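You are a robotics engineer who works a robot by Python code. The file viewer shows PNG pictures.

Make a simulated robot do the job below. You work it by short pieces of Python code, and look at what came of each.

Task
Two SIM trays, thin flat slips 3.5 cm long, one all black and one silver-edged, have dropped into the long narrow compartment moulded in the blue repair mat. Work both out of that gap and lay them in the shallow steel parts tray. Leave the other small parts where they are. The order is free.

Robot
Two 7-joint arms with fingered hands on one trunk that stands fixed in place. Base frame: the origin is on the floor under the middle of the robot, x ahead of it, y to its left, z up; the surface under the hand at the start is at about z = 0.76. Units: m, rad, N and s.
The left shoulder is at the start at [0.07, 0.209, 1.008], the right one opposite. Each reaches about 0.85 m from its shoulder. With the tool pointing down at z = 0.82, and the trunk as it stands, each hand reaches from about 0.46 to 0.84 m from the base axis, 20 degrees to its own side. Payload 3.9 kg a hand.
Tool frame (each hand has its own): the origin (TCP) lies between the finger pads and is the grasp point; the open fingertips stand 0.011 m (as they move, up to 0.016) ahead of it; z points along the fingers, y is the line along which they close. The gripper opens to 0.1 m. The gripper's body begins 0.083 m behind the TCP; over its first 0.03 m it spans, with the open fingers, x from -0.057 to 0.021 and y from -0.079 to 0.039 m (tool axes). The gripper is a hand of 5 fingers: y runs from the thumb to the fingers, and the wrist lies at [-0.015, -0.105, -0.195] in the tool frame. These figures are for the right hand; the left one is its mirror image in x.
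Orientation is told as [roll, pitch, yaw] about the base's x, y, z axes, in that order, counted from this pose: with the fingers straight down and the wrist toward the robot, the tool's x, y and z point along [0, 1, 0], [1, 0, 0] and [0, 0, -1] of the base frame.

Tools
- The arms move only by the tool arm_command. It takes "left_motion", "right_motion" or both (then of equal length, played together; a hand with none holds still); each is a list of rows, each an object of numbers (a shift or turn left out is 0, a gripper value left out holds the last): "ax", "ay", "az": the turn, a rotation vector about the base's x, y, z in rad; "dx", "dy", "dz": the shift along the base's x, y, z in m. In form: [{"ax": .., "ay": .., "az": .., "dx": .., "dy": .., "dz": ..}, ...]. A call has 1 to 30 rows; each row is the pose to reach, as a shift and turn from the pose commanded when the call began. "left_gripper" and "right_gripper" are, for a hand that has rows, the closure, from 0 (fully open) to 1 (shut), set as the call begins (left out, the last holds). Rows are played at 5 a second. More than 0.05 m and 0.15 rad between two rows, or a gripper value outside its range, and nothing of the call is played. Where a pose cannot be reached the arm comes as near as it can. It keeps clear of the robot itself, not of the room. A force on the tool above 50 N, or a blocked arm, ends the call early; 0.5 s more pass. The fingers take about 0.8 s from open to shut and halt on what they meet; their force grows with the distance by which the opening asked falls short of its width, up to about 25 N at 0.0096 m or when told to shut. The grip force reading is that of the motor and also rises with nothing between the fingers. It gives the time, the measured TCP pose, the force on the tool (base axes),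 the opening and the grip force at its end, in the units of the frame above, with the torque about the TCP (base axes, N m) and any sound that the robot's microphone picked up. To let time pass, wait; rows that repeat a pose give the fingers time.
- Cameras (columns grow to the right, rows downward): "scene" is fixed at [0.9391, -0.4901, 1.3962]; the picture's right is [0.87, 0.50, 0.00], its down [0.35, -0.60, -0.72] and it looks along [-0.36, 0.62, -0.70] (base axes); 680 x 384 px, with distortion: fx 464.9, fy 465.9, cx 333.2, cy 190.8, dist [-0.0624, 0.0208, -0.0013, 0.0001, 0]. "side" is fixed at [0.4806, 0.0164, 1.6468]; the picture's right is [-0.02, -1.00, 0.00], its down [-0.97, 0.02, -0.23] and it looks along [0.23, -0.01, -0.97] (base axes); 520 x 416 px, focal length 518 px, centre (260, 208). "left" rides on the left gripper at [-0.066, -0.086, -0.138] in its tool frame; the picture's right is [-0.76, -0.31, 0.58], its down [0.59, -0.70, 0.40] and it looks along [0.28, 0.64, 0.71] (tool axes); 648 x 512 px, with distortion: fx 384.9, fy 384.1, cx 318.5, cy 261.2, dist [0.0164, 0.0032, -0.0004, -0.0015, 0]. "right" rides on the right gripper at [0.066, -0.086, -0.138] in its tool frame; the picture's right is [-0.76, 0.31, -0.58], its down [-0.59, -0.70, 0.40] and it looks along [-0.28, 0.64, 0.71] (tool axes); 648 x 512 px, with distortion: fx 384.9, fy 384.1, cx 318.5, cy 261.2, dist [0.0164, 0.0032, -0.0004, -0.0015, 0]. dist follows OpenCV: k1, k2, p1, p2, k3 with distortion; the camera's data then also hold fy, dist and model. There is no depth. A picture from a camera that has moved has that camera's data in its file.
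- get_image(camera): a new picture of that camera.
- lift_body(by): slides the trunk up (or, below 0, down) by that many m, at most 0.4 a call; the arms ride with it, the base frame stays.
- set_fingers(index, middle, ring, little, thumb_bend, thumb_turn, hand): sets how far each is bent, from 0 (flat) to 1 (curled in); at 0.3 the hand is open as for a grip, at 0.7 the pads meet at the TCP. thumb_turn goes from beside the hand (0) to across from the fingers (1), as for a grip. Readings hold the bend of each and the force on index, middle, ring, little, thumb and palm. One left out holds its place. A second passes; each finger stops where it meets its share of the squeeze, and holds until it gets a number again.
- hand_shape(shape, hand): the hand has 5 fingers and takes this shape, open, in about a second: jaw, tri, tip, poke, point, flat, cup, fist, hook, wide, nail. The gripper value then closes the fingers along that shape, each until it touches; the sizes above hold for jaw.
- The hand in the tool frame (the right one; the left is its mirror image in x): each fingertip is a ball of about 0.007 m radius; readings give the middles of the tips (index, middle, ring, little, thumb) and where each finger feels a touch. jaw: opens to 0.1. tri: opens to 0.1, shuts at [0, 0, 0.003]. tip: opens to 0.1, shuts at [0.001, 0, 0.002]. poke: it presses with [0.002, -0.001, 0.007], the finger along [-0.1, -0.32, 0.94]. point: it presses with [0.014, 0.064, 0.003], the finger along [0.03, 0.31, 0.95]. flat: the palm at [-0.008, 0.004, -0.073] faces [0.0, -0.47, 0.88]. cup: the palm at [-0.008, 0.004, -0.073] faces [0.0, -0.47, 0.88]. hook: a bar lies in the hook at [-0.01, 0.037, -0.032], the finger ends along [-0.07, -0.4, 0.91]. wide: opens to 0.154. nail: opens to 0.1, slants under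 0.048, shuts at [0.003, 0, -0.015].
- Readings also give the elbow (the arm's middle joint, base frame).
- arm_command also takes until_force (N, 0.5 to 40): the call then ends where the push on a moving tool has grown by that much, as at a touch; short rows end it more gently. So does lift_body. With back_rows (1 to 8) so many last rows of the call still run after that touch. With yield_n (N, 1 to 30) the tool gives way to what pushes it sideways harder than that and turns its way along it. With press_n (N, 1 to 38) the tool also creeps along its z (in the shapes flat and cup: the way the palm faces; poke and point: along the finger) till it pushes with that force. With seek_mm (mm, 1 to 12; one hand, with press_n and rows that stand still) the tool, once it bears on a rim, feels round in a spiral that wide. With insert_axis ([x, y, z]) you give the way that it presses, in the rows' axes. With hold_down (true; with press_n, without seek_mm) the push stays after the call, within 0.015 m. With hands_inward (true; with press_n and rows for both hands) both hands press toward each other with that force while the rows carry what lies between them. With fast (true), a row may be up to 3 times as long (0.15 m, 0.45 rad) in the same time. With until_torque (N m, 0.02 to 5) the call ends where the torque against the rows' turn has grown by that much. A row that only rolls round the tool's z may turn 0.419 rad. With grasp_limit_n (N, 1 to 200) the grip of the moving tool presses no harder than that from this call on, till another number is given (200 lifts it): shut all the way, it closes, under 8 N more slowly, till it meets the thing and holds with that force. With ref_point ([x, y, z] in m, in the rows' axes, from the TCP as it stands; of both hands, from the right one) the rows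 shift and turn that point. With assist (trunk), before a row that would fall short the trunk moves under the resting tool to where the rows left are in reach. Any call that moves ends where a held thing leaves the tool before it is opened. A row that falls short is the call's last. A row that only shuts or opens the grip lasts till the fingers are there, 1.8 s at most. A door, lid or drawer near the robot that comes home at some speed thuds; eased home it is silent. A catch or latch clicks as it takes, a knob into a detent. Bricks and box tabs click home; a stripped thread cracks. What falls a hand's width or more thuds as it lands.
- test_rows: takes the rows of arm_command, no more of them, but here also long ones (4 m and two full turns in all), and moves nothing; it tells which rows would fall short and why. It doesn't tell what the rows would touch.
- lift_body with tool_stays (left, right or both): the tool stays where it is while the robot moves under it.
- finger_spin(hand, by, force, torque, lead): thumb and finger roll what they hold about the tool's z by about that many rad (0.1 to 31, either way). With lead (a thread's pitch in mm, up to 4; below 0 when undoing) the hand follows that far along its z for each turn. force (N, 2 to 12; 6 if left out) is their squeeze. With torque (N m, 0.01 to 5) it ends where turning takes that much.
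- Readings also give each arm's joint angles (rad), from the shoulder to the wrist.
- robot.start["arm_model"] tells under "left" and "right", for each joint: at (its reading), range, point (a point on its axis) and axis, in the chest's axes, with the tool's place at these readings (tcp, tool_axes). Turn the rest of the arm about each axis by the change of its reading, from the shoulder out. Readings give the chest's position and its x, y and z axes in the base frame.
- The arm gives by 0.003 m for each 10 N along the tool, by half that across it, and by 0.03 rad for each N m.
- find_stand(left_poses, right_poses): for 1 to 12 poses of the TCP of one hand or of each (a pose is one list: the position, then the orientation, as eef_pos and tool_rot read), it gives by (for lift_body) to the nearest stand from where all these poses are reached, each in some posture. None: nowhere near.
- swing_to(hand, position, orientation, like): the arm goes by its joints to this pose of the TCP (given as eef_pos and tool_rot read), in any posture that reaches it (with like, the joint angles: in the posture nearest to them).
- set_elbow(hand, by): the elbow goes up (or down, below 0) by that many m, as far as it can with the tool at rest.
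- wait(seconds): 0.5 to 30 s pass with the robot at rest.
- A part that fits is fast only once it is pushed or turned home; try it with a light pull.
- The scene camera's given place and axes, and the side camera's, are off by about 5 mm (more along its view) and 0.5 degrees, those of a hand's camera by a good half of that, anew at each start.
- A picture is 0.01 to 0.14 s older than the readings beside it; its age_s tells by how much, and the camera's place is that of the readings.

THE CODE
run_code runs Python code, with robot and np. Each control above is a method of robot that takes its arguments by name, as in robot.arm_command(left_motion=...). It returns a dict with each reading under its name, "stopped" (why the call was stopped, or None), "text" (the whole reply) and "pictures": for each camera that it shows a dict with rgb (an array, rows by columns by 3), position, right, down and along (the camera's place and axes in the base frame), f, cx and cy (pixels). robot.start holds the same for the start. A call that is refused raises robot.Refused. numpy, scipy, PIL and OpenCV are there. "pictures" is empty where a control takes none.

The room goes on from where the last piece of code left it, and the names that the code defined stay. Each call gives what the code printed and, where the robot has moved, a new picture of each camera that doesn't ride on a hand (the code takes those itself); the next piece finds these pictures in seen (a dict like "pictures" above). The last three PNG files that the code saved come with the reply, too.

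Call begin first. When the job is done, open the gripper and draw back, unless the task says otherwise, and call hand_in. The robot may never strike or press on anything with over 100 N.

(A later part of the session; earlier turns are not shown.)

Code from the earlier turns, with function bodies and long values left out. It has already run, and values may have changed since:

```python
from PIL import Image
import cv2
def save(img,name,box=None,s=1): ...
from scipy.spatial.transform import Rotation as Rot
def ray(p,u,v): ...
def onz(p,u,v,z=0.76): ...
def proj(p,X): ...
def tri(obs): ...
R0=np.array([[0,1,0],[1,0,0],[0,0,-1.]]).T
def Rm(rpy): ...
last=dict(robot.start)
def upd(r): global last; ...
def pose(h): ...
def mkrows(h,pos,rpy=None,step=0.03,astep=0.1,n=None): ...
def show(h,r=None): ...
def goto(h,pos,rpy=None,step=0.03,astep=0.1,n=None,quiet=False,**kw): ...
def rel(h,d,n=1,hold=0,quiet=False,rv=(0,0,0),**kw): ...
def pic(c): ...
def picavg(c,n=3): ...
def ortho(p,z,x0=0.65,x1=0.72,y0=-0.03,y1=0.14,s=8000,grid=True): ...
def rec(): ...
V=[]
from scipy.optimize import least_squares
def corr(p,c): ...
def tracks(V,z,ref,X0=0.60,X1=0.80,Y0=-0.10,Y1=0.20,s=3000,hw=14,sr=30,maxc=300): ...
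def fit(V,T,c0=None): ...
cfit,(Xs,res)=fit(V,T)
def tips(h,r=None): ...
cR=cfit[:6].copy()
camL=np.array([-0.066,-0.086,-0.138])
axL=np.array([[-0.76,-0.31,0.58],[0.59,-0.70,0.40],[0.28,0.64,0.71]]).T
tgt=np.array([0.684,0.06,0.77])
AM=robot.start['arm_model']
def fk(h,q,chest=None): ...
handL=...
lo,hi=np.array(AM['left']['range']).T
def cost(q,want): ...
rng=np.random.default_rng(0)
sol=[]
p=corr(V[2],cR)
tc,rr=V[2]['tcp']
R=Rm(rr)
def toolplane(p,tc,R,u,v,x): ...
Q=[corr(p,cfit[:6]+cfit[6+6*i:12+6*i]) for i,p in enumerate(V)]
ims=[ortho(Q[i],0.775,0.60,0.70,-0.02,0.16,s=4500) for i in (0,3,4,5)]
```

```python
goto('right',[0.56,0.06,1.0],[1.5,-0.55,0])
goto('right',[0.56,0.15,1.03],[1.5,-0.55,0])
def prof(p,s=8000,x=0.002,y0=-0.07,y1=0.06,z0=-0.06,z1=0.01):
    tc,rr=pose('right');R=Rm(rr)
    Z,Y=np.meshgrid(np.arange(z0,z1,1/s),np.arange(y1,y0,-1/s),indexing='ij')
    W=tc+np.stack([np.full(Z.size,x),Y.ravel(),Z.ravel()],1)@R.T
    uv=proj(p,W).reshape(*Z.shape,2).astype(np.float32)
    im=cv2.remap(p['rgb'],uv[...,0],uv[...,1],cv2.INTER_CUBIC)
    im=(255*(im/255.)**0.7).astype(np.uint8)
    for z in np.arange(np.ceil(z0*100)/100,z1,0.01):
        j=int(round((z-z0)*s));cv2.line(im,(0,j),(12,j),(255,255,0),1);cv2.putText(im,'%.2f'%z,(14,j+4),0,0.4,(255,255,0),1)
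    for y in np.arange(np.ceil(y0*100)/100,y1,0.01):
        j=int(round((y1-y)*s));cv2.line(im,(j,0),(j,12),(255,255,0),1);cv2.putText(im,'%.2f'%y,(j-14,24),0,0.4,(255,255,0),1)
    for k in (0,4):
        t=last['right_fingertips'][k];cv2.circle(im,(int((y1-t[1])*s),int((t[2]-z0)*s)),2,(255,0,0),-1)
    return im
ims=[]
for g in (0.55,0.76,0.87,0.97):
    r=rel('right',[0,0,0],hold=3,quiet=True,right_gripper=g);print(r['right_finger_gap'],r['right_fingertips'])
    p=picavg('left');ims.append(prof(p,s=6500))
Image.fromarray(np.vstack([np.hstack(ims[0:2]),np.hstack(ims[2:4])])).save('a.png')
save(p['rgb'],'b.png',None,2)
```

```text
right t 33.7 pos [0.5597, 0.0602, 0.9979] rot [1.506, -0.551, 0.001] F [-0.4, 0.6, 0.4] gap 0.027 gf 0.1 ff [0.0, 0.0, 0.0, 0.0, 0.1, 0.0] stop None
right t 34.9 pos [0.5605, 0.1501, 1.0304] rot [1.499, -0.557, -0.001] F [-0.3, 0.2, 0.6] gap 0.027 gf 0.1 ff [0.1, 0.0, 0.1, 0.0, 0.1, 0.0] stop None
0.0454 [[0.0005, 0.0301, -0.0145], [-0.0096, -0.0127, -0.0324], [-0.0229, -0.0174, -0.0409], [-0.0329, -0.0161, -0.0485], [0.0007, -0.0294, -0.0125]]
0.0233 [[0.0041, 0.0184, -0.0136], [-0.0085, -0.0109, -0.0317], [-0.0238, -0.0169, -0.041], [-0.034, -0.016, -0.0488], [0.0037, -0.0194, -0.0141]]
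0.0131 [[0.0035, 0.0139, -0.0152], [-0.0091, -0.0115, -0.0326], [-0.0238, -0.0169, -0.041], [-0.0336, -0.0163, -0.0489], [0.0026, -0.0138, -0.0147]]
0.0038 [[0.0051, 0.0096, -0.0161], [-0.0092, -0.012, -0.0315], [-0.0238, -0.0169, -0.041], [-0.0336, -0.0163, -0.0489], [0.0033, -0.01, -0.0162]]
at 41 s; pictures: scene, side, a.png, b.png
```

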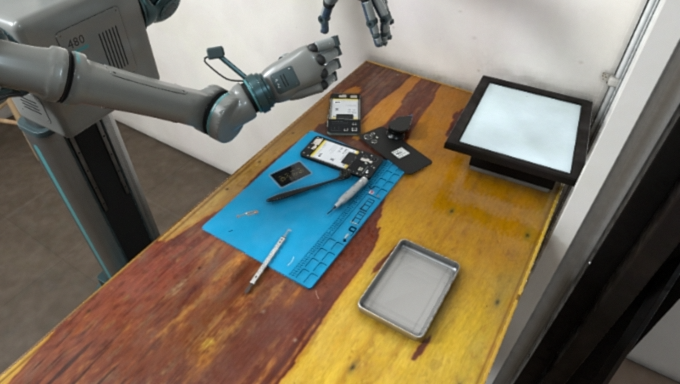

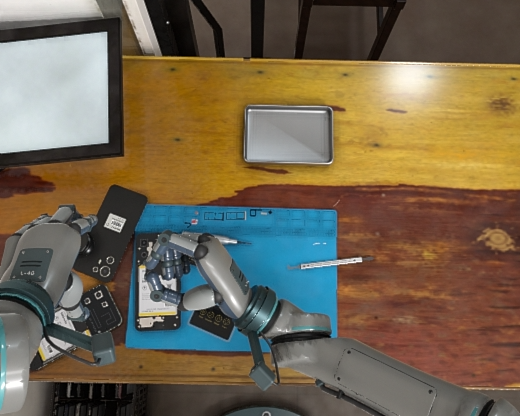

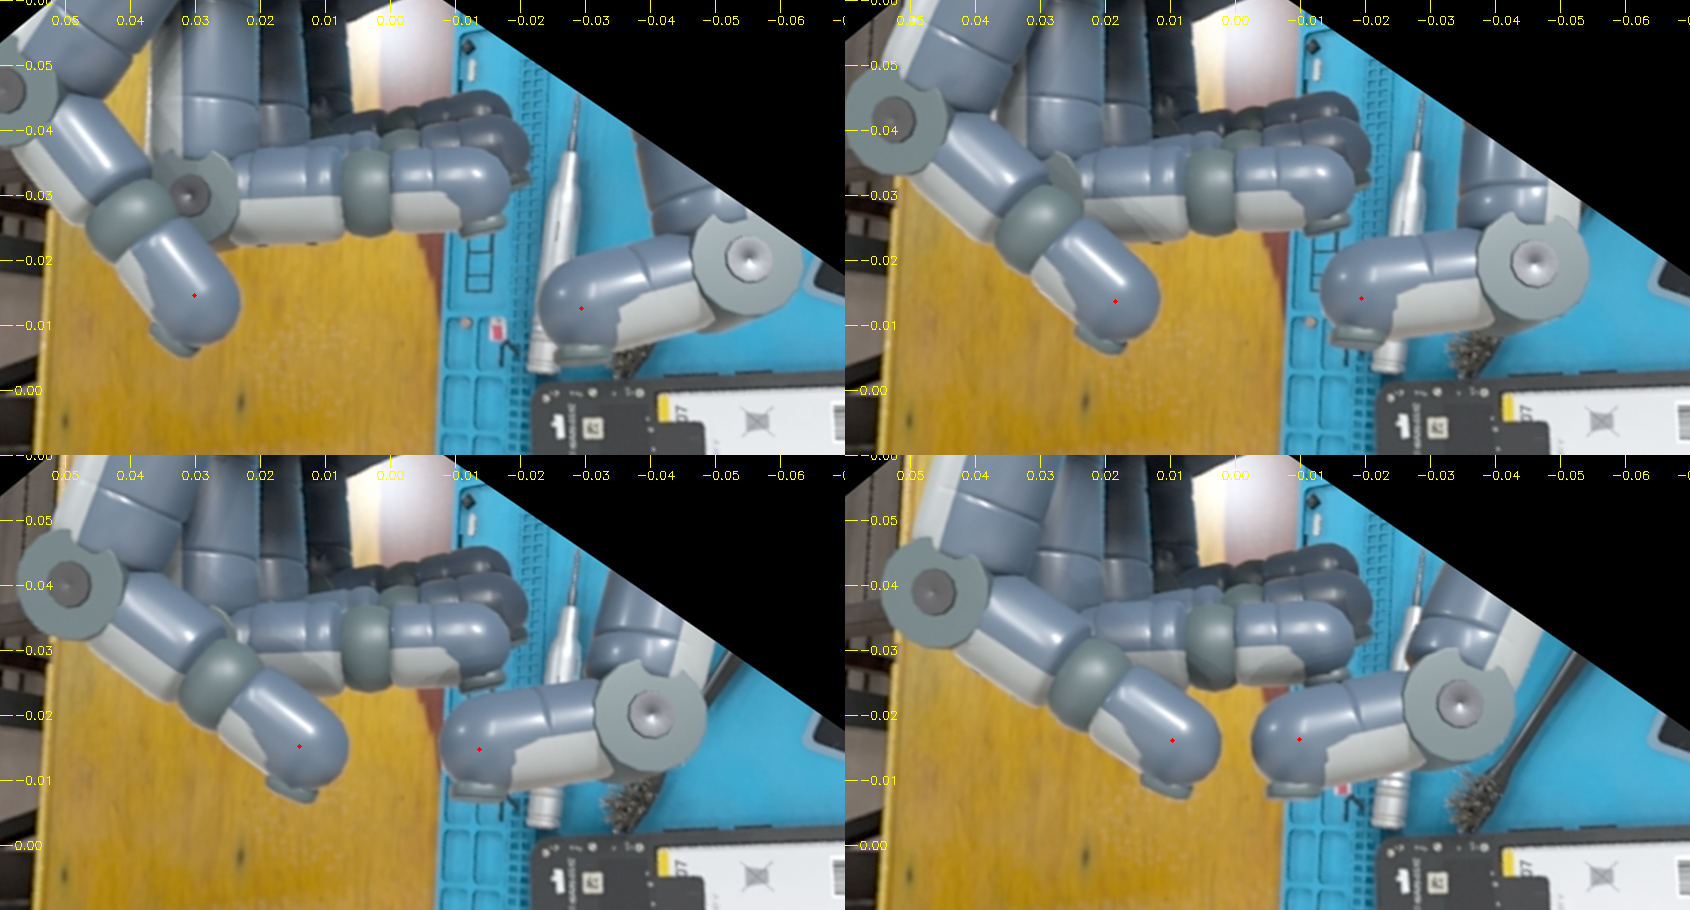

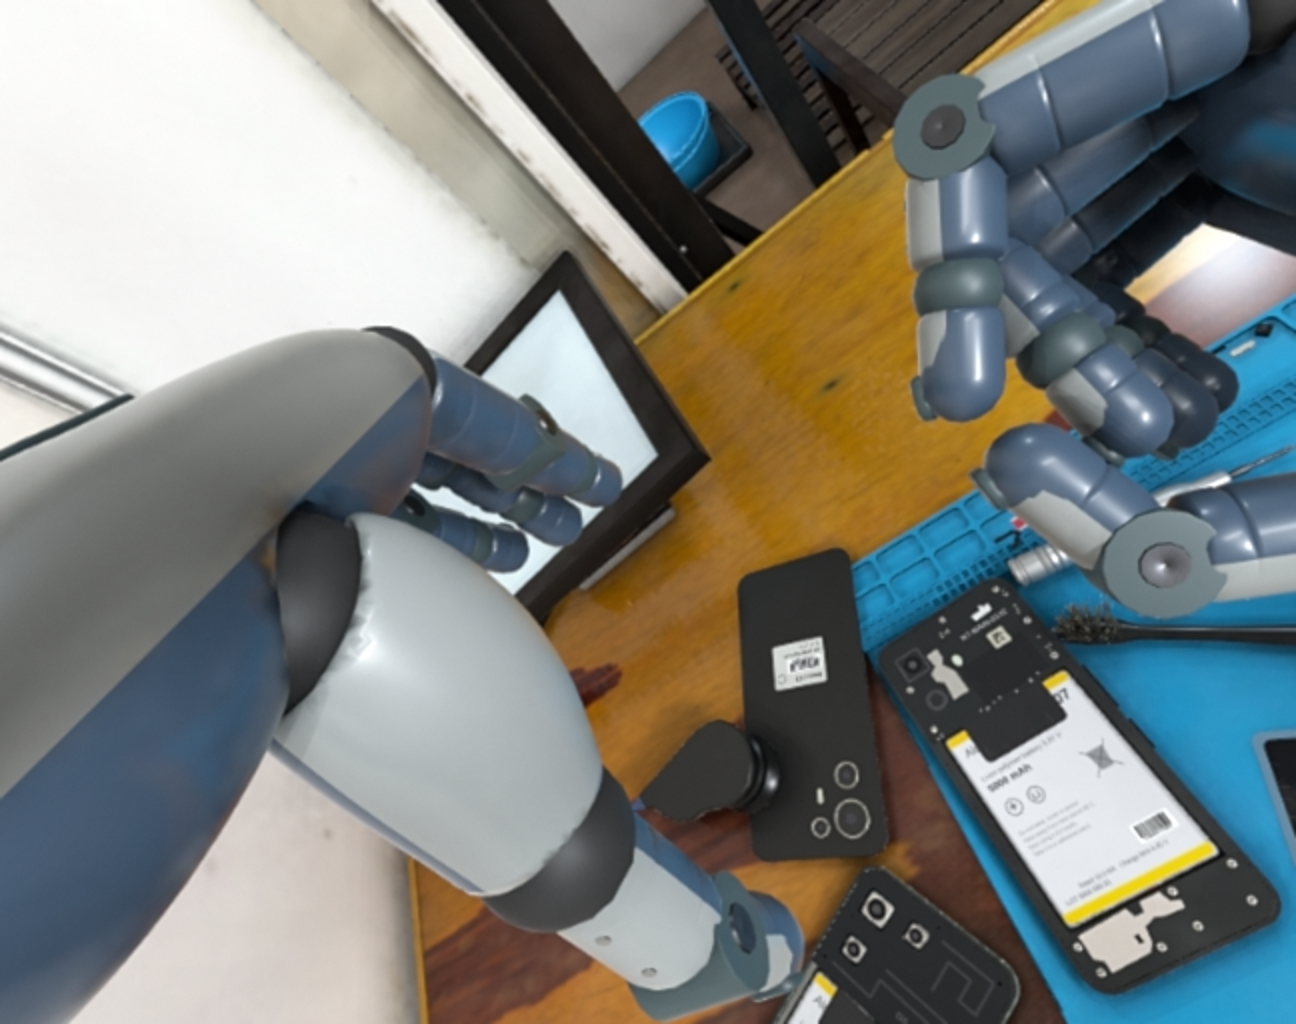

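```python
tc,rr=pose('right');R=Rm(rr)
goto('right',tc+R[:,0]*0.04+[0.01,0.0,0],rr,right_gripper=0.68)
ims=[]
for g in (0.68,0.75):
    r=rel('right',[0,0,0],hold=3,quiet=True,right_gripper=g);print(r['right_finger_gap'],r['right_fingertips'])
    p=picavg('left');ims.append(prof(p,s=14000,y0=-0.06,y1=0.05,z0=-0.035,z1=0.002))
Image.fromarray(np.vstack(ims)).save('a.png')
goto('right',[0.56,0.14,1.03],[2.2,-0.55,0])
p=picavg('left');save(p['rgb'],'b.png',(324,60,648,400),4)
print(robot.find_stand(right_poses=[[0.684,0.08,0.757,0,0,1.57],[0.684,0.04,0.757,0,0,1.57]])['text'])
```

```text
right t 42.1 pos [0.5477, 0.1536, 1.0654] rot [1.496, -0.554, 0.0] F [0.2, -0.3, -0.8] gap 0.0312 gf 0.1 ff [0.1, 0.0, 0.0, 0.0, 0.0, 0.0] stop None
0.0316 [[0.0022, 0.0227, -0.0138], [-0.0092, -0.012, -0.0315], [-0.0238, -0.0169, -0.041], [-0.0336, -0.0163, -0.0489], [0.0022, -0.023, -0.015]]
0.0241 [[0.0031, 0.0189, -0.0148], [-0.0089, -0.0118, -0.0331], [-0.023, -0.0158, -0.0407], [-0.0325, -0.0145, -0.0484], [0.0031, -0.0195, -0.0148]]
right t 46.3 pos [0.5607, 0.1387, 1.0309] rot [2.195, -0.549, 0.008] F [0.0, 0.0, 0.1] gap 0.0241 gf 0.1 ff [0.1, 0.0, 0.0, 0.0, 0.0, 0.0] stop None
by: None
at 46 s; pictures: scene, side, a.png, b.png
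```

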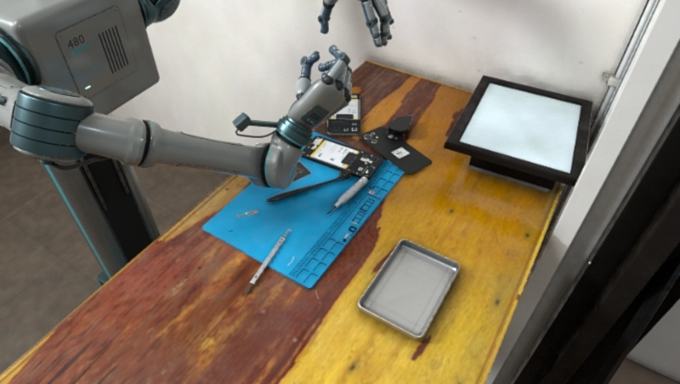

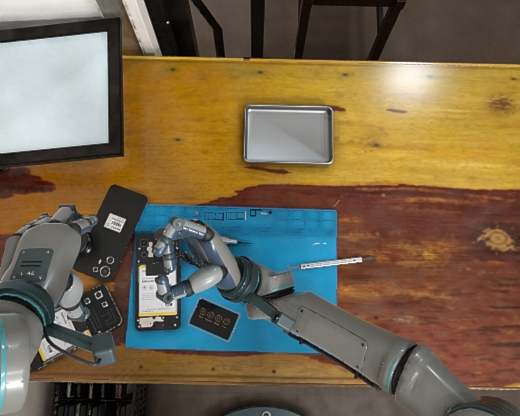

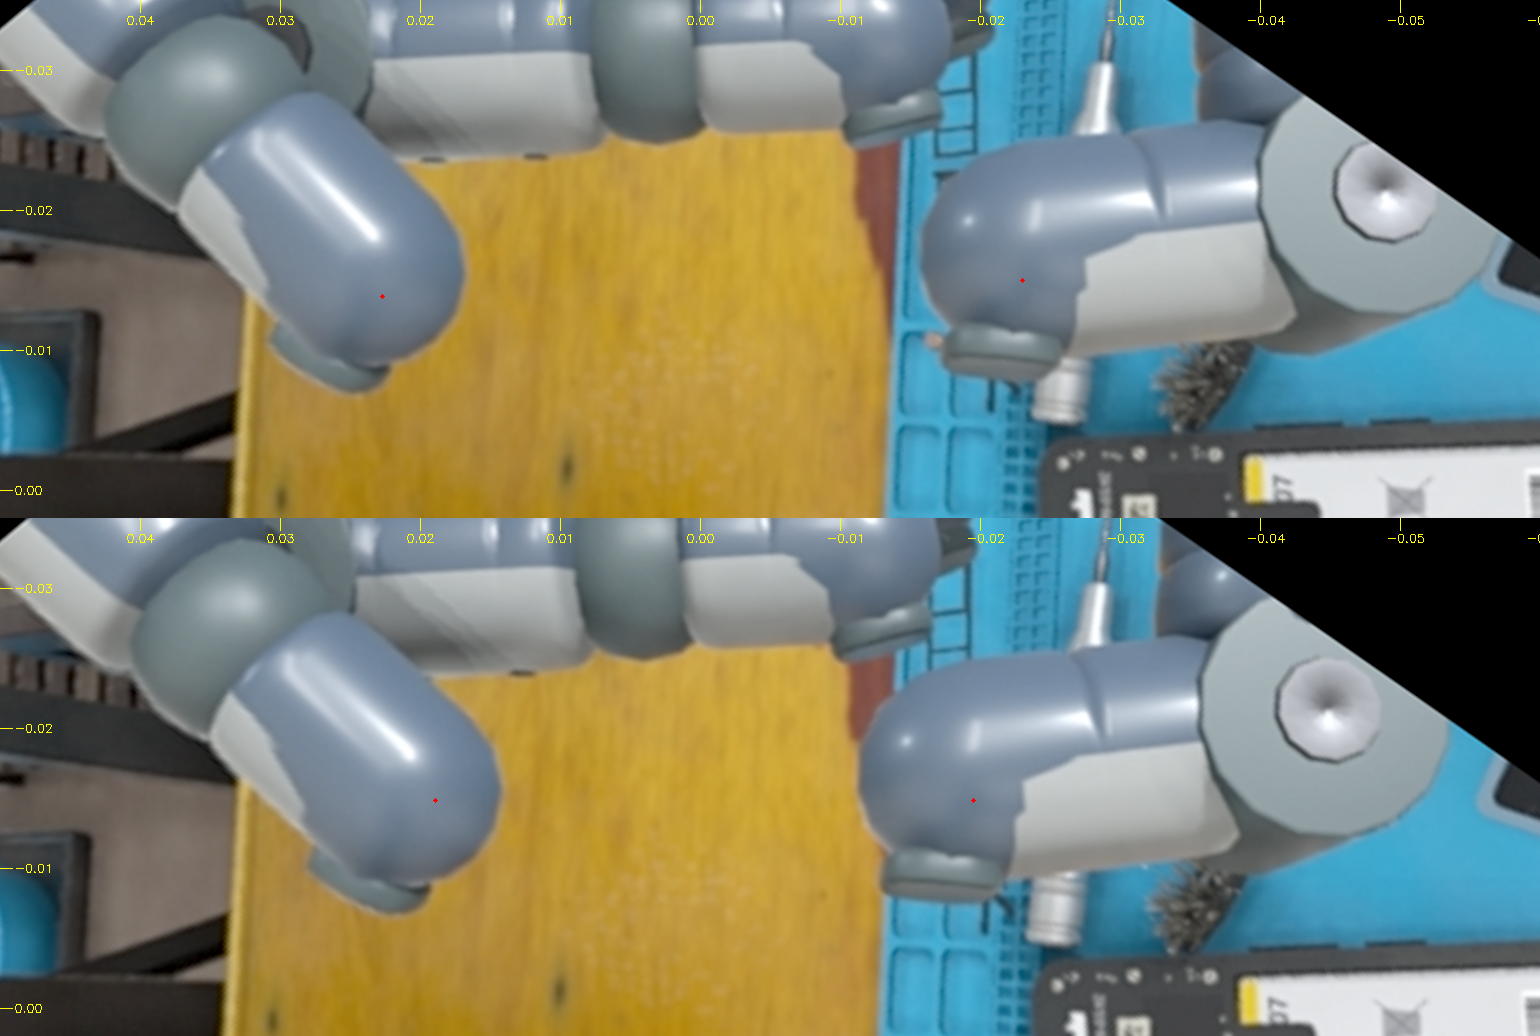

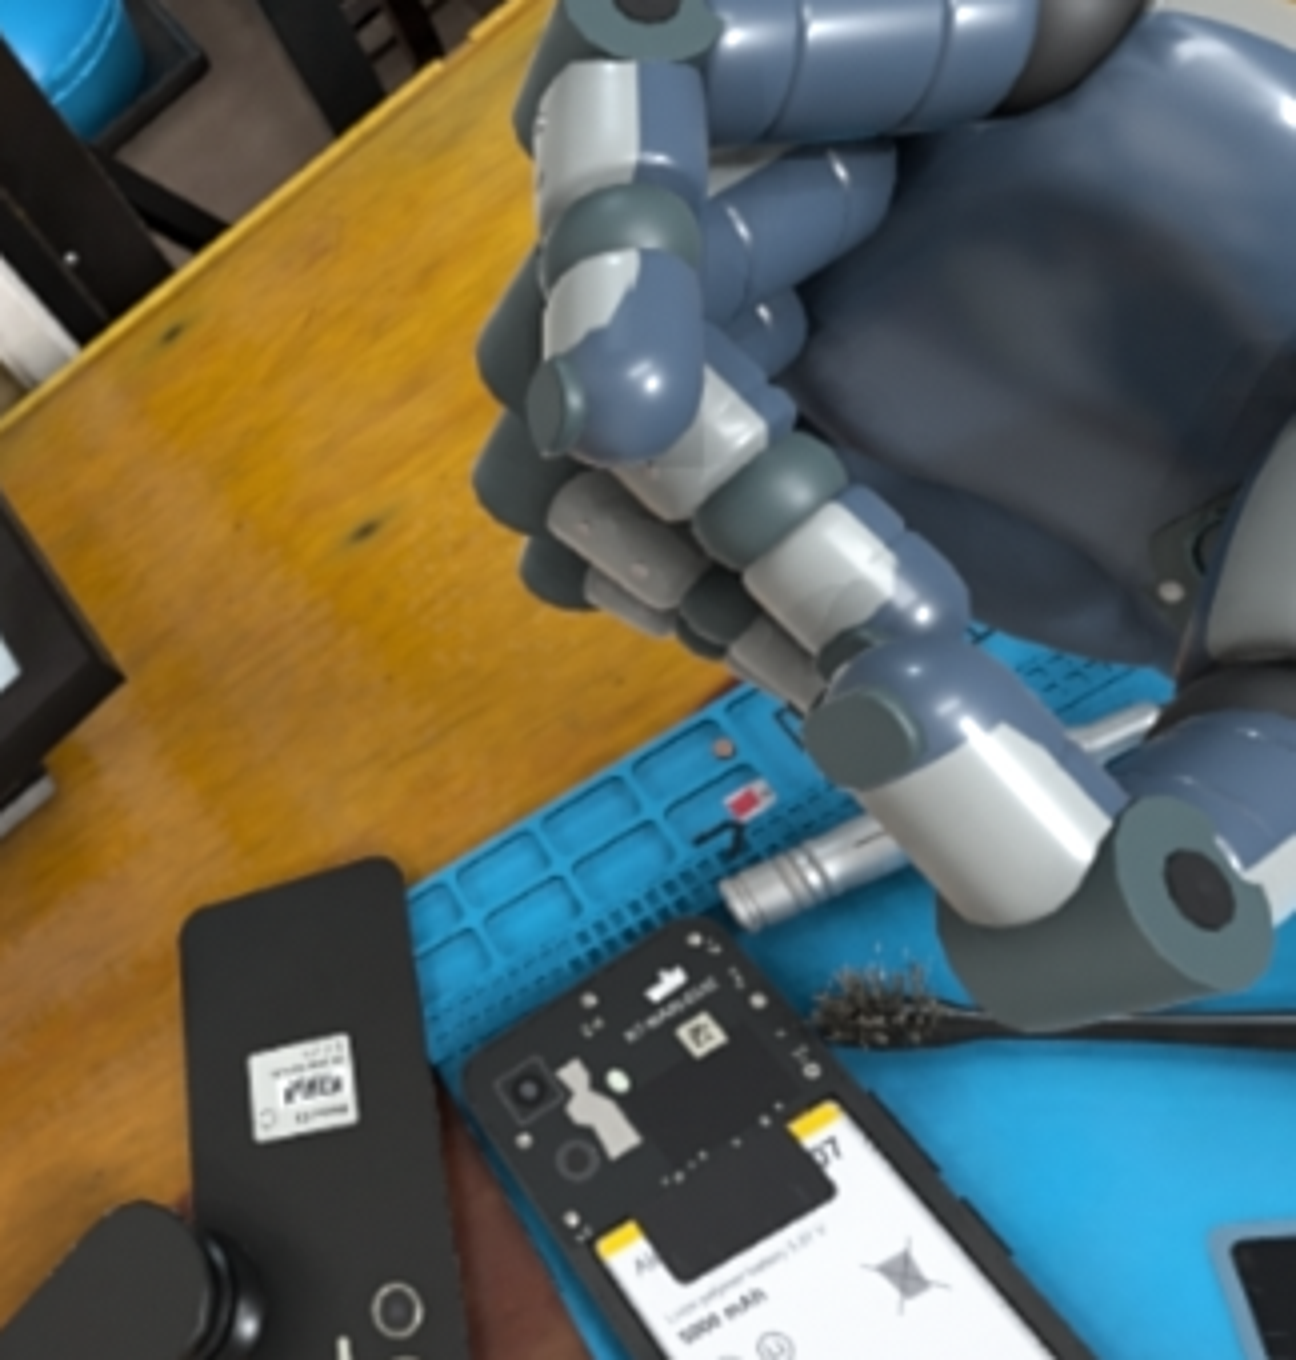

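```python
goto('right',[0.58,0.02,1.0],[1.5,-0.5,0])
goto('right',[0.62,-0.02,0.92],[0,0,0])
goto('left',[0.53,0.32,1.02],[0,0,0])
print(last['right_joint angles'])
for y in (0.08,0.04):
  for yaw in (1.0,1.3,1.52):
    print(y,yaw,robot.test_rows(right_motion=mkrows('right',[0.684,y,0.757],[0,0,yaw]))['text'].split('\n')[0])
def ik(h,pos,rpy,q0,chest=None):
    lo,hi=np.array(AM[h]['range']).T;Rt=Rm(rpy)
    def f(q):
        t,R,_=fk(h,q,chest);return np.r_[(t-pos)*100,Rot.from_matrix(R@Rt.T).as_rotvec()*20,(q-q0)*0.01]
    s=least_squares(f,np.clip(q0,lo+1e-3,hi-1e-3),bounds=(lo,hi));return s.x,np.linalg.norm(s.fun[:6])
for y in (0.08,0.04):
    print(ik('right',np.array([0.684,y,0.757]),[0,0,1.52],np.array(last['right_joint angles'])))
    print(ik('left',np.array([0.684,y,0.757]),[0,0,-1.62],np.array(last['right_joint angles'])))
```

```text
right t 48.4 pos [0.5791, 0.0201, 1.0] rot [1.501, -0.504, -0.006] F [1.1, 0.3, 0.5] gap 0.0241 gf 0.0 ff [0.1, 0.0, 0.0, 0.0, 0.0, 0.0] stop None
right t 52.0 pos [0.6212, -0.0187, 0.9181] rot [0.003, 0.004, -0.004] F [-0.1, 0.2, -0.9] gap 0.0241 gf 0.1 ff [0.0, 0.0, 0.1, 0.0, 0.1, 0.0] stop None
left t 53.3 pos [0.5338, 0.3146, 1.0194] rot [-0.001, -0.003, -0.003] F [0.5, -0.5, -0.4] gap 0.0996 gf 0.1 ff [0.0, 0.0, 0.0, 0.1, 0.0, 0.0] stop None
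[2.47, 0.162, 0.682, 1.541, -0.934, -0.895, 1.328]
0.08 1.0 every row is in reach
0.08 1.3 every row is in reach
0.08 1.52 right hand would fall short: row 15, 16 (row 15: the arm is stretched; short by 0.005 m and 0.035 rad; no clear posture reaches the last pose from here; it does with the tool turned by [0.349, -0.384, 0.0] rad about the base axes; with assist the robot looks for a place from which the rows are in reach)
0.04 1.0 every row is in reach
0.04 1.3 every row is in reach
0.04 1.52 right hand would fall short: row 16 (row 16: the arm is stretched; short by 0.009 m and 0.07 rad; no clear posture reaches the last pose from here; it does with the tool turned by [0.349, -0.384, 0.0] rad about the base axes; with assist the robot looks for a place from which the rows are in reach)
(array([ 1.5273, -0.1951,  1.0702,  0.1904, -0.0788, -1.3692, -0.9319]), np.float64(1.6226147441439267))
(array([ 1.5262,  0.0523,  1.1149,  0.1902,  0.0346, -1.684 , -1.0845]), np.float64(0.6046082450664787))
(array([ 1.528 , -0.1339,  1.0751,  0.1904, -0.0442, -1.4457, -0.9522]), np.float64(0.9411560814916531))
(array([ 1.5826, -0.1203, -0.167 ,  0.1904, -2.8084,  1.6489,  0.9942]), np.float64(0.7967159737882071))
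at 53 s; pictures: scene, side
```

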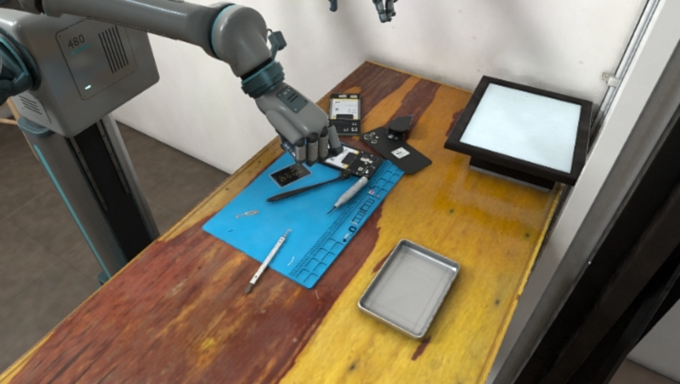

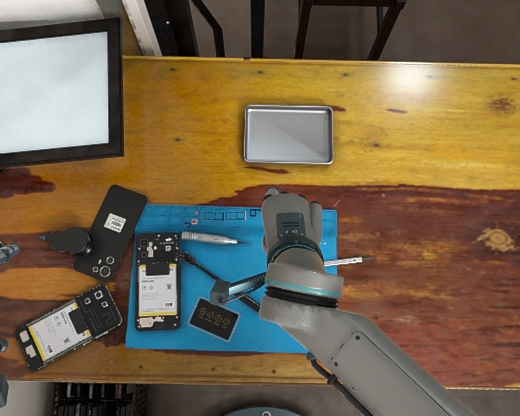

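```python
def rpy_l(yaw,lean,tilt=0):
    # yaw about z, tilt about the tool x (thumb up), then lean about the pinch axis
    Rz=Rot.from_euler('z',yaw)
    return (Rz*Rot.from_euler('x',lean)*Rot.from_euler('y',tilt)).as_euler('xyz')
q0=np.array([1.8,0,0.8,0.8,-0.3,-1.2,-0.5])
for dz in (0,-0.05,-0.1):
  for yaw in (1.52,1.42):
    for lean in (0,-0.05,-0.1,-0.15):
        q,e=ik('right',np.array([0.686,0.08,0.757]),rpy_l(yaw,lean),q0,np.array([0,0,1.0085+dz]))
        print(dz,yaw,lean,Rm(rpy_l(yaw,lean))[:,2].round(2),q.round(2),round(e,2),fk('right',q,np.array([0,0,1.0085+dz]))[2][3].round(2))
```

```text
0 1.52 0 [ 0.  0. -1.] [ 1.54 -0.2   0.92  0.19  0.07 -1.36 -0.95] 1.79 [ 0.35 -0.13  0.98]
0 1.52 -0.05 [ 0.05 -0.   -1.  ] [ 1.54 -0.21  0.9   0.19  0.07 -1.33 -0.98] 1.17 [ 0.35 -0.13  0.98]
0 1.52 -0.1 [ 0.1  -0.01 -1.  ] [ 1.54 -0.21  0.92  0.19  0.04 -1.31 -1.01] 0.55 [ 0.35 -0.12  0.98]
0 1.52 -0.15 [ 0.15 -0.01 -0.99] [ 1.56 -0.16  1.04  0.31 -0.14 -1.23 -1.01] 0.0 [ 0.35 -0.14  0.99]
0 1.42 0 [ 0.  0. -1.] [ 1.54 -0.21  0.91  0.19  0.05 -1.31 -0.87] 1.1 [ 0.35 -0.13  0.98]
0 1.42 -0.05 [ 0.05 -0.01 -1.  ] [ 1.54 -0.22  0.89  0.19  0.05 -1.29 -0.9 ] 0.5 [ 0.35 -0.12  0.98]
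0 1.42 -0.1 [ 0.1  -0.01 -1.  ] [ 1.57 -0.15  1.02  0.33 -0.15 -1.2  -0.9 ] 0.0 [ 0.35 -0.14  0.99]
0 1.42 -0.15 [ 0.15 -0.02 -0.99] [ 1.64 -0.06  1.01  0.55 -0.24 -1.03 -0.91] 0.0 [ 0.36 -0.17  1.01]
-0.05 1.52 0 [ 0.  0. -1.] [ 1.62 -0.2   0.97  0.19  0.07 -1.44 -0.87] 1.61 [ 0.35 -0.13  0.95]
-0.05 1.52 -0.05 [ 0.05 -0.   -1.  ] [ 1.62 -0.21  0.93  0.19  0.09 -1.42 -0.9 ] 1.0 [ 0.35 -0.13  0.96]
-0.05 1.52 -0.1 [ 0.1  -0.01 -1.  ] [ 1.62 -0.21  0.95  0.19  0.05 -1.4  -0.92] 0.38 [ 0.35 -0.12  0.96]
-0.05 1.52 -0.15 [ 0.15 -0.01 -0.99] [ 1.67 -0.11  1.06  0.41 -0.14 -1.26 -0.93] 0.0 [ 0.35 -0.15  0.97]
-0.05 1.42 0 [ 0.  0. -1.] [ 1.62 -0.21  0.93  0.19  0.07 -1.4  -0.79] 0.92 [ 0.35 -0.13  0.96]
-0.05 1.42 -0.05 [ 0.05 -0.01 -1.  ] [ 1.62 -0.21  0.95  0.19  0.03 -1.38 -0.82] 0.33 [ 0.35 -0.12  0.96]
-0.05 1.42 -0.1 [ 0.1  -0.01 -1.  ] [ 1.68 -0.11  1.03  0.42 -0.14 -1.23 -0.82] 0.0 [ 0.35 -0.15  0.97]
-0.05 1.42 -0.15 [ 0.15 -0.02 -0.99] [ 1.73 -0.04  1.02  0.59 -0.22 -1.09 -0.84] 0.0 [ 0.36 -0.17  0.99]
-0.1 1.52 0 [ 0.  0. -1.] [ 1.7  -0.2   1.    0.19  0.08 -1.52 -0.79] 1.7 [ 0.35 -0.13  0.93]
-0.1 1.52 -0.05 [ 0.05 -0.   -1.  ] [ 1.7  -0.21  0.95  0.19  0.11 -1.5  -0.82] 1.09 [ 0.35 -0.13  0.93]
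-0.1 1.52 -0.1 [ 0.1  -0.01 -1.  ] [ 1.7  -0.21  0.97  0.19  0.07 -1.48 -0.85] 0.47 [ 0.35 -0.12  0.93]
-0.1 1.52 -0.15 [ 0.15 -0.01 -0.99] [ 1.74 -0.13  1.07  0.36 -0.1  -1.37 -0.86] 0.0 [ 0.35 -0.15  0.94]
-0.1 1.42 0 [ 0.  0. -1.] [ 1.7  -0.21  0.93  0.19  0.12 -1.48 -0.72] 1.01 [ 0.35 -0.13  0.93]
-0.1 1.42 -0.05 [ 0.05 -0.01 -1.  ] [ 1.7  -0.21  0.95  0.19  0.07 -1.46 -0.74] 0.43 [ 0.35 -0.12  0.93]
-0.1 1.42 -0.1 [ 0.1  -0.01 -1.  ] [ 1.75 -0.13  1.05  0.37 -0.1  -1.34 -0.75] 0.0 [ 0.35 -0.15  0.94]
-0.1 1.42 -0.15 [ 0.15 -0.02 -0.99] [ 1.81 -0.04  1.04  0.57 -0.18 -1.19 -0.77] 0.0 [ 0.35 -0.17  0.96]
at 53 s; pictures: none, as the robot has not moved
```

```python
def settle(h,pos,rpy,it=2,**kw):
    for i in range(it):
        rows=mkrows(h,pos,rpy,n=1)*2
        r=upd(robot.arm_command(**{h+'_motion':rows},**kw))
        if np.linalg.norm(np.array(r[h+'_eef_pos'])-pos)<0.0004: break
    show(h,r);return r
def brief(r,h='right'):
    t=np.array(r[h+'_fingertips'])
    print(np.array(r[h+'_eef_pos']),np.array(r[h+'_tool_rot']),'F',r[h+'_contact_force'],'ff',r[h+'_finger forces'][0],r[h+'_finger forces'][4],'gap',r[h+'_finger_gap'],'gf',r[h+'_grip_force'],'idx',t[0],'th',t[4],r['stopped'] or '')
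def probe(h,maxd=0.012,st=0.0005,f=2.5):
    for i in range(int(maxd/st)):
        r=rel(h,[0,0,-st],hold=1,quiet=True);brief(r,h)
        if sum(r[h+'_finger forces'])>f or r[h+'_contact_force'][2]>f+1.5: break
    return r
goto('right',[0.625,-0.07,0.80],[0,0,0],right_gripper=0.88)
goto('right',[0.625,-0.05,0.768],[0,0,0],step=0.01)
p=pic('right');save(p['rgb'],'a.png',None,1.5)
```

```text
right t 54.8 pos [0.6268, -0.0712, 0.8025] rot [-0.004, 0.0, -0.001] F [1.1, 0.9, -0.6] gap 0.0131 gf 0.1 ff [0.1, 0.1, 0.0, 0.0, 0.0, 0.0] stop None
right t 56.3 pos [0.6238, -0.051, 0.7681] rot [-0.007, -0.002, 0.008] F [-0.7, -0.1, 0.3] gap 0.0126 gf 0.1 ff [0.0, 0.0, 0.0, 0.1, 0.0, 0.1] stop None
at 56 s; pictures: scene, side, a.png
```

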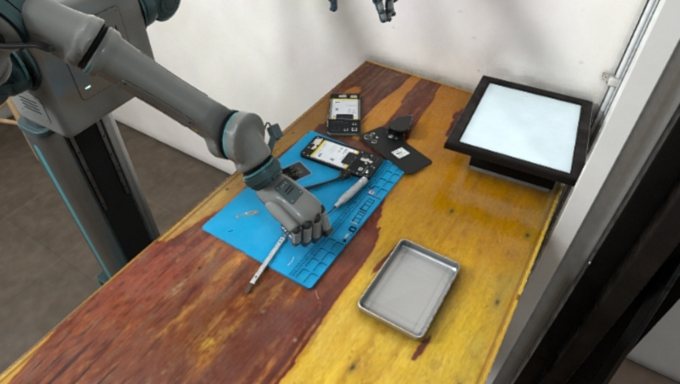

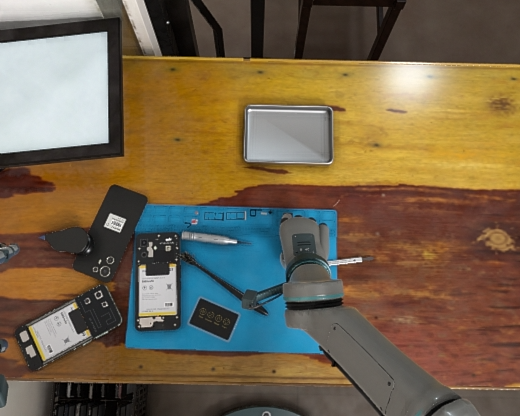

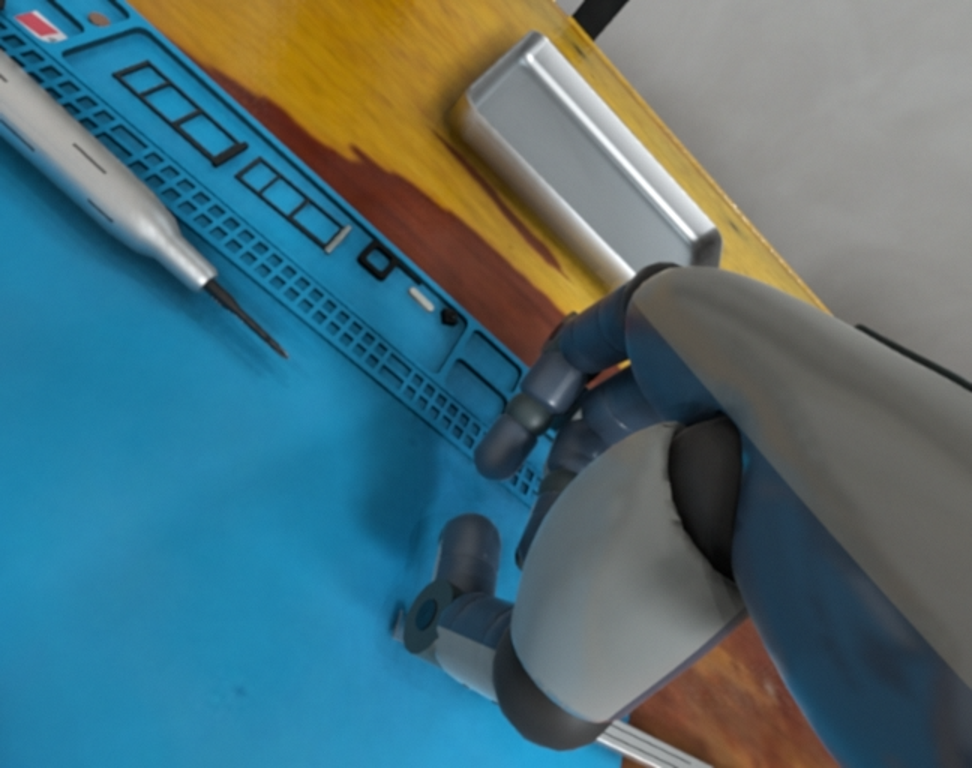

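```python
goto('right',[0.625,-0.05,0.78],[0,0,0])
goto('right',[0.615,-0.012,0.78],[0,0,0])
settle('right',np.array([0.615,-0.012,0.766]),[0,0,0])
r=probe('right',f=4)
print(r['text'])
p=pic('right');save(p['rgb'],'a.png',(200,220,420,480),4)
```

```text
right t 56.9 pos [0.6241, -0.0496, 0.7797] rot [0.001, 0.002, -0.002] F [0.7, -0.3, 0.0] gap 0.0126 gf 0.0 ff [0.0, 0.1, 0.0, 0.0, 0.1, 0.1] stop None
right t 57.8 pos [0.6166, -0.0137, 0.7797] rot [0.006, -0.005, -0.002] F [-0.3, -0.1, 0.6] gap 0.0126 gf 0.0 ff [0.0, 0.0, 0.1, 0.0, 0.0, 0.1] stop None
right t 59.1 pos [0.6142, -0.0118, 0.766] rot [-0.005, -0.002, 0.0] F [-0.2, -0.5, -0.6] gap 0.0126 gf 0.0 ff [0.0, 0.0, 0.1, 0.0, 0.1, 0.0] stop None
[ 0.6154 -0.0112  0.7656] [-0.005 -0.002  0.   ] F [0.5, 0.3, -0.3] ff 0.1 0.1 gap 0.0126 gf 0.0 idx [ 0.0041  0.014  -0.0144] th [ 0.003  -0.0139 -0.0144] 
[ 0.6153 -0.0126  0.7628] [-0.005 -0.002  0.   ] F [0.4, -0.1, -0.2] ff 0.1 0.0 gap 0.0126 gf 0.0 idx [ 0.0041  0.014  -0.0144] th [ 0.003  -0.0139 -0.0144] 
[ 0.6153 -0.0126  0.7629] [-0.005 -0.002  0.   ] F [-0.4, -0.3, 0.2] ff 0.0 0.0 gap 0.0126 gf 0.1 idx [ 0.0041  0.014  -0.0144] th [ 0.003  -0.0139 -0.0144] 
[ 0.6154 -0.0115  0.7621] [-0.005 -0.002  0.   ] F [-0.4, 0.6, -0.4] ff 0.0 0.0 gap 0.0126 gf 0.3 idx [ 0.0041  0.014  -0.0144] th [ 0.003  -0.0139 -0.0144] 
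[ 0.6154 -0.0115  0.7622] [-0.005 -0.002  0.   ] F [0.2, 0.0, 0.5] ff 0.0 0.0 gap 0.0126 gf 0.0 idx [ 0.0041  0.014  -0.0144] th [ 0.003  -0.0139 -0.0144] 
[ 0.614  -0.0131  0.762 ] [-0.005 -0.002  0.   ] F [0.1, 0.3, -0.2] ff 0.1 0.1 gap 0.0126 gf 0.0 idx [ 0.0041  0.014  -0.0144] th [ 0.003  -0.0139 -0.0144] 
[ 0.6139 -0.0131  0.762 ] [-0.005 -0.002  0.   ] F [0.2, -0.8, -0.4] ff 0.0 0.0 gap 0.0126 gf 0.0 idx [ 0.0041  0.014  -0.0144] th [ 0.003  -0.0139 -0.0144] 
[ 0.614  -0.012   0.7614] [-0.005 -0.002  0.   ] F [0.0, 0.4, -0.6] ff 0.1 0.0 gap 0.0126 gf 0.1 idx [ 0.0041  0.014  -0.0144] th [ 0.003  -0.0139 -0.0144] 
[ 0.614  -0.012   0.7614] [-0.005 -0.002  0.   ] F [-0.8, 0.0, 0.3] ff 0.1 0.1 gap 0.0126 gf 0.1 idx [ 0.0041  0.014  -0.0144] th [ 0.003  -0.0139 -0.0144] 
[ 0.6145 -0.0121  0.7601] [-0.005 -0.002  0.   ] F [-0.2, -0.2, 0.9] ff 0.0 0.0 gap 0.0126 gf 0.2 idx [ 0.0041  0.014  -0.0144] th [ 0.003  -0.0139 -0.0144] 
[ 0.6145 -0.012   0.7601] [-0.005 -0.002  0.   ] F [-0.4, 0.2, 0.3] ff 0.0 0.0 gap 0.0126 gf 0.2 idx [ 0.0041  0.014  -0.0144] th [ 0.003  -0.0139 -0.0144] 
[ 0.6148 -0.012   0.7575] [-0.005 -0.002  0.   ] F [0.0, -0.6, 0.6] ff 0.0 0.0 gap 0.0126 gf 0.0 idx [ 0.0041  0.014  -0.0144] th [ 0.003  -0.0139 -0.0144] 
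[ 0.6148 -0.0119  0.7575] [-0.005 -0.002  0.   ] F [-0.8, 0.4, -0.5] ff 0.0 0.1 gap 0.0126 gf 0.0 idx [ 0.0041  0.014  -0.0144] th [ 0.003  -0.0139 -0.0144] 
[ 0.6148 -0.0119  0.7575] [-0.005 -0.002  0.   ] F [-0.2, 0.0, -0.3] ff 0.0 0.0 gap 0.0126 gf 0.1 idx [ 0.0041  0.014  -0.0144] th [ 0.003  -0.0139 -0.0144] 
[ 0.6145 -0.0126  0.7581] [-0.005 -0.002  0.   ] F [0.0, -0.6, 0.2] ff 0.0 0.0 gap 0.0126 gf 0.0 idx [ 0.0041  0.014  -0.0144] th [ 0.003  -0.0139 -0.0144] 
[ 0.6145 -0.0125  0.7582] [-0.005 -0.002  0.   ] F [-0.7, -0.4, 0.4] ff 0.0 0.1 gap 0.0126 gf 0.1 idx [ 0.0041  0.014  -0.0144] th [ 0.003  -0.0139 -0.0144] 
[ 0.6148 -0.0119  0.7559] [-0.005 -0.002  0.   ] F [-1.0, 0.4, -0.3] ff 0.0 0.1 gap 0.0126 gf 0.0 idx [ 0.0041  0.014  -0.0144] th [ 0.003  -0.0139 -0.0144] 
[ 0.6149 -0.0121  0.7561] [-0.005 -0.002  0.   ] F [0.3, 0.0, -0.4] ff 0.1 0.0 gap 0.0126 gf 0.0 idx [ 0.0041  0.014  -0.0144] th [ 0.003  -0.0139 -0.0144] 
[ 0.6161 -0.012   0.756 ] [-0.005 -0.002  0.   ] F [0.1, 0.1, -0.3] ff 0.0 0.0 gap 0.0126 gf 0.0 idx [ 0.0041  0.014  -0.0144] th [ 0.003  -0.0139 -0.0144] 
[ 0.6161 -0.012   0.7557] [-0.005 -0.002  0.   ] F [1.4, 0.5, 1.5] ff 1.3 0.0 gap 0.0126 gf 0.0 idx [ 0.0039  0.0141 -0.0157] th [ 0.003  -0.0139 -0.0144] 
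[ 0.6164 -0.0118  0.7556] [-0.005 -0.002  0.   ] F [1.5, 1.2, 2.5] ff 2.3 0.0 gap 0.0123 gf 0.2 idx [ 0.0031  0.014  -0.0151] th [ 0.003  -0.0139 -0.0144] 
[ 0.6153 -0.0125  0.7558] [-0.005 -0.004  0.   ] F [1.2, -0.1, 2.5] ff 3.4 0.0 gap 0.0121 gf 0.0 idx [ 0.0031  0.014  -0.0151] th [ 0.003  -0.0139 -0.0144] 
[ 0.615  -0.0127  0.7555] [-0.005 -0.004  0.   ] F [-0.1, 0.6, 3.4] ff 3.1 0.0 gap 0.0133 gf 0.1 idx [ 0.0041  0.0129 -0.0159] th [ 0.003  -0.0139 -0.0144] 
[ 0.6151 -0.0125  0.7559] [-0.004 -0.003 -0.003] F [0.8, 0.3, 4.1] ff 5.0 0.1 gap 0.0122 gf 0.0 idx [ 0.0028  0.0131 -0.0145] th [ 0.003  -0.0139 -0.0144] 
time: 72.1
left_eef_pos: [0.5312, 0.315, 1.0209]
left_tool_rot: [-0.001, -0.003, -0.001]
left_contact_force: [0.1, 0.5, 0.0]
left_moment: [0.02, -0.02, -0.02]
left_finger_gap: 0.0996
left_grip_force: 0.0
left_shape: jaw
left_bend: [0.3, 0.3, 0.3, 0.3, 0.3, 0.98]
left_finger forces: [0.1, 0.0, 0.1, 0.1, 0.0, 0.0]
left_fingertips: [[-0.0059, 0.0545, 0.0006], [0.0102, 0.0574, 0.0042], [0.0289, 0.0582, 0.0], [0.0425, 0.0536, -0.0205], [-0.0002, -0.0582, 0.0031]]
left_joint angles: [2.955, 1.093, 0.532, 1.829, 1.421, 1.367, -3.011]
left_elbow: [0.1228, 0.4588, 1.1463]
right_eef_pos: [0.6151, -0.0125, 0.7559]
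right_tool_rot: [-0.004, -0.003, -0.003]
right_contact_force: [0.8, 0.3, 4.1]
right_moment: [0.02, -0.06, 0.0]
right_finger_gap: 0.0122
right_grip_force: 0.0
right_shape: nail
right_bend: [0.75, 0.91, 0.94, 0.96, 0.48, 1.0]
right_finger forces: [5.0, 0.0, 0.0, 0.1, 0.1, 0.1]
right_fingertips: [[0.0028, 0.0131, -0.0145], [-0.0082, -0.0118, -0.0324], [-0.0228, -0.0168, -0.0403], [-0.0333, -0.0157, -0.0475], [0.003, -0.0139, -0.0144]]
right_touch: [[0.0074, 0.0117, -0.0075], -, -, -, -]
right_joint angles: [2.269, -0.059, 0.466, 1.593, -1.368, -0.541, 1.721]
right_elbow: [0.3083, -0.1778, 1.1734]
right joints allow a turn about the tool's z of: [0.873, -2.094]
trunk travel left (down, up): [-0.65, 0.19]
chest position: [-0.0006, 0.0002, 1.0086]
chest axes: [[1.0, 0.0, 0.0006], [0.0, 1.0, 0.0], [-0.0006, 0.0, 1.0]]
at 72 s; pictures: scene, side, a.png
```

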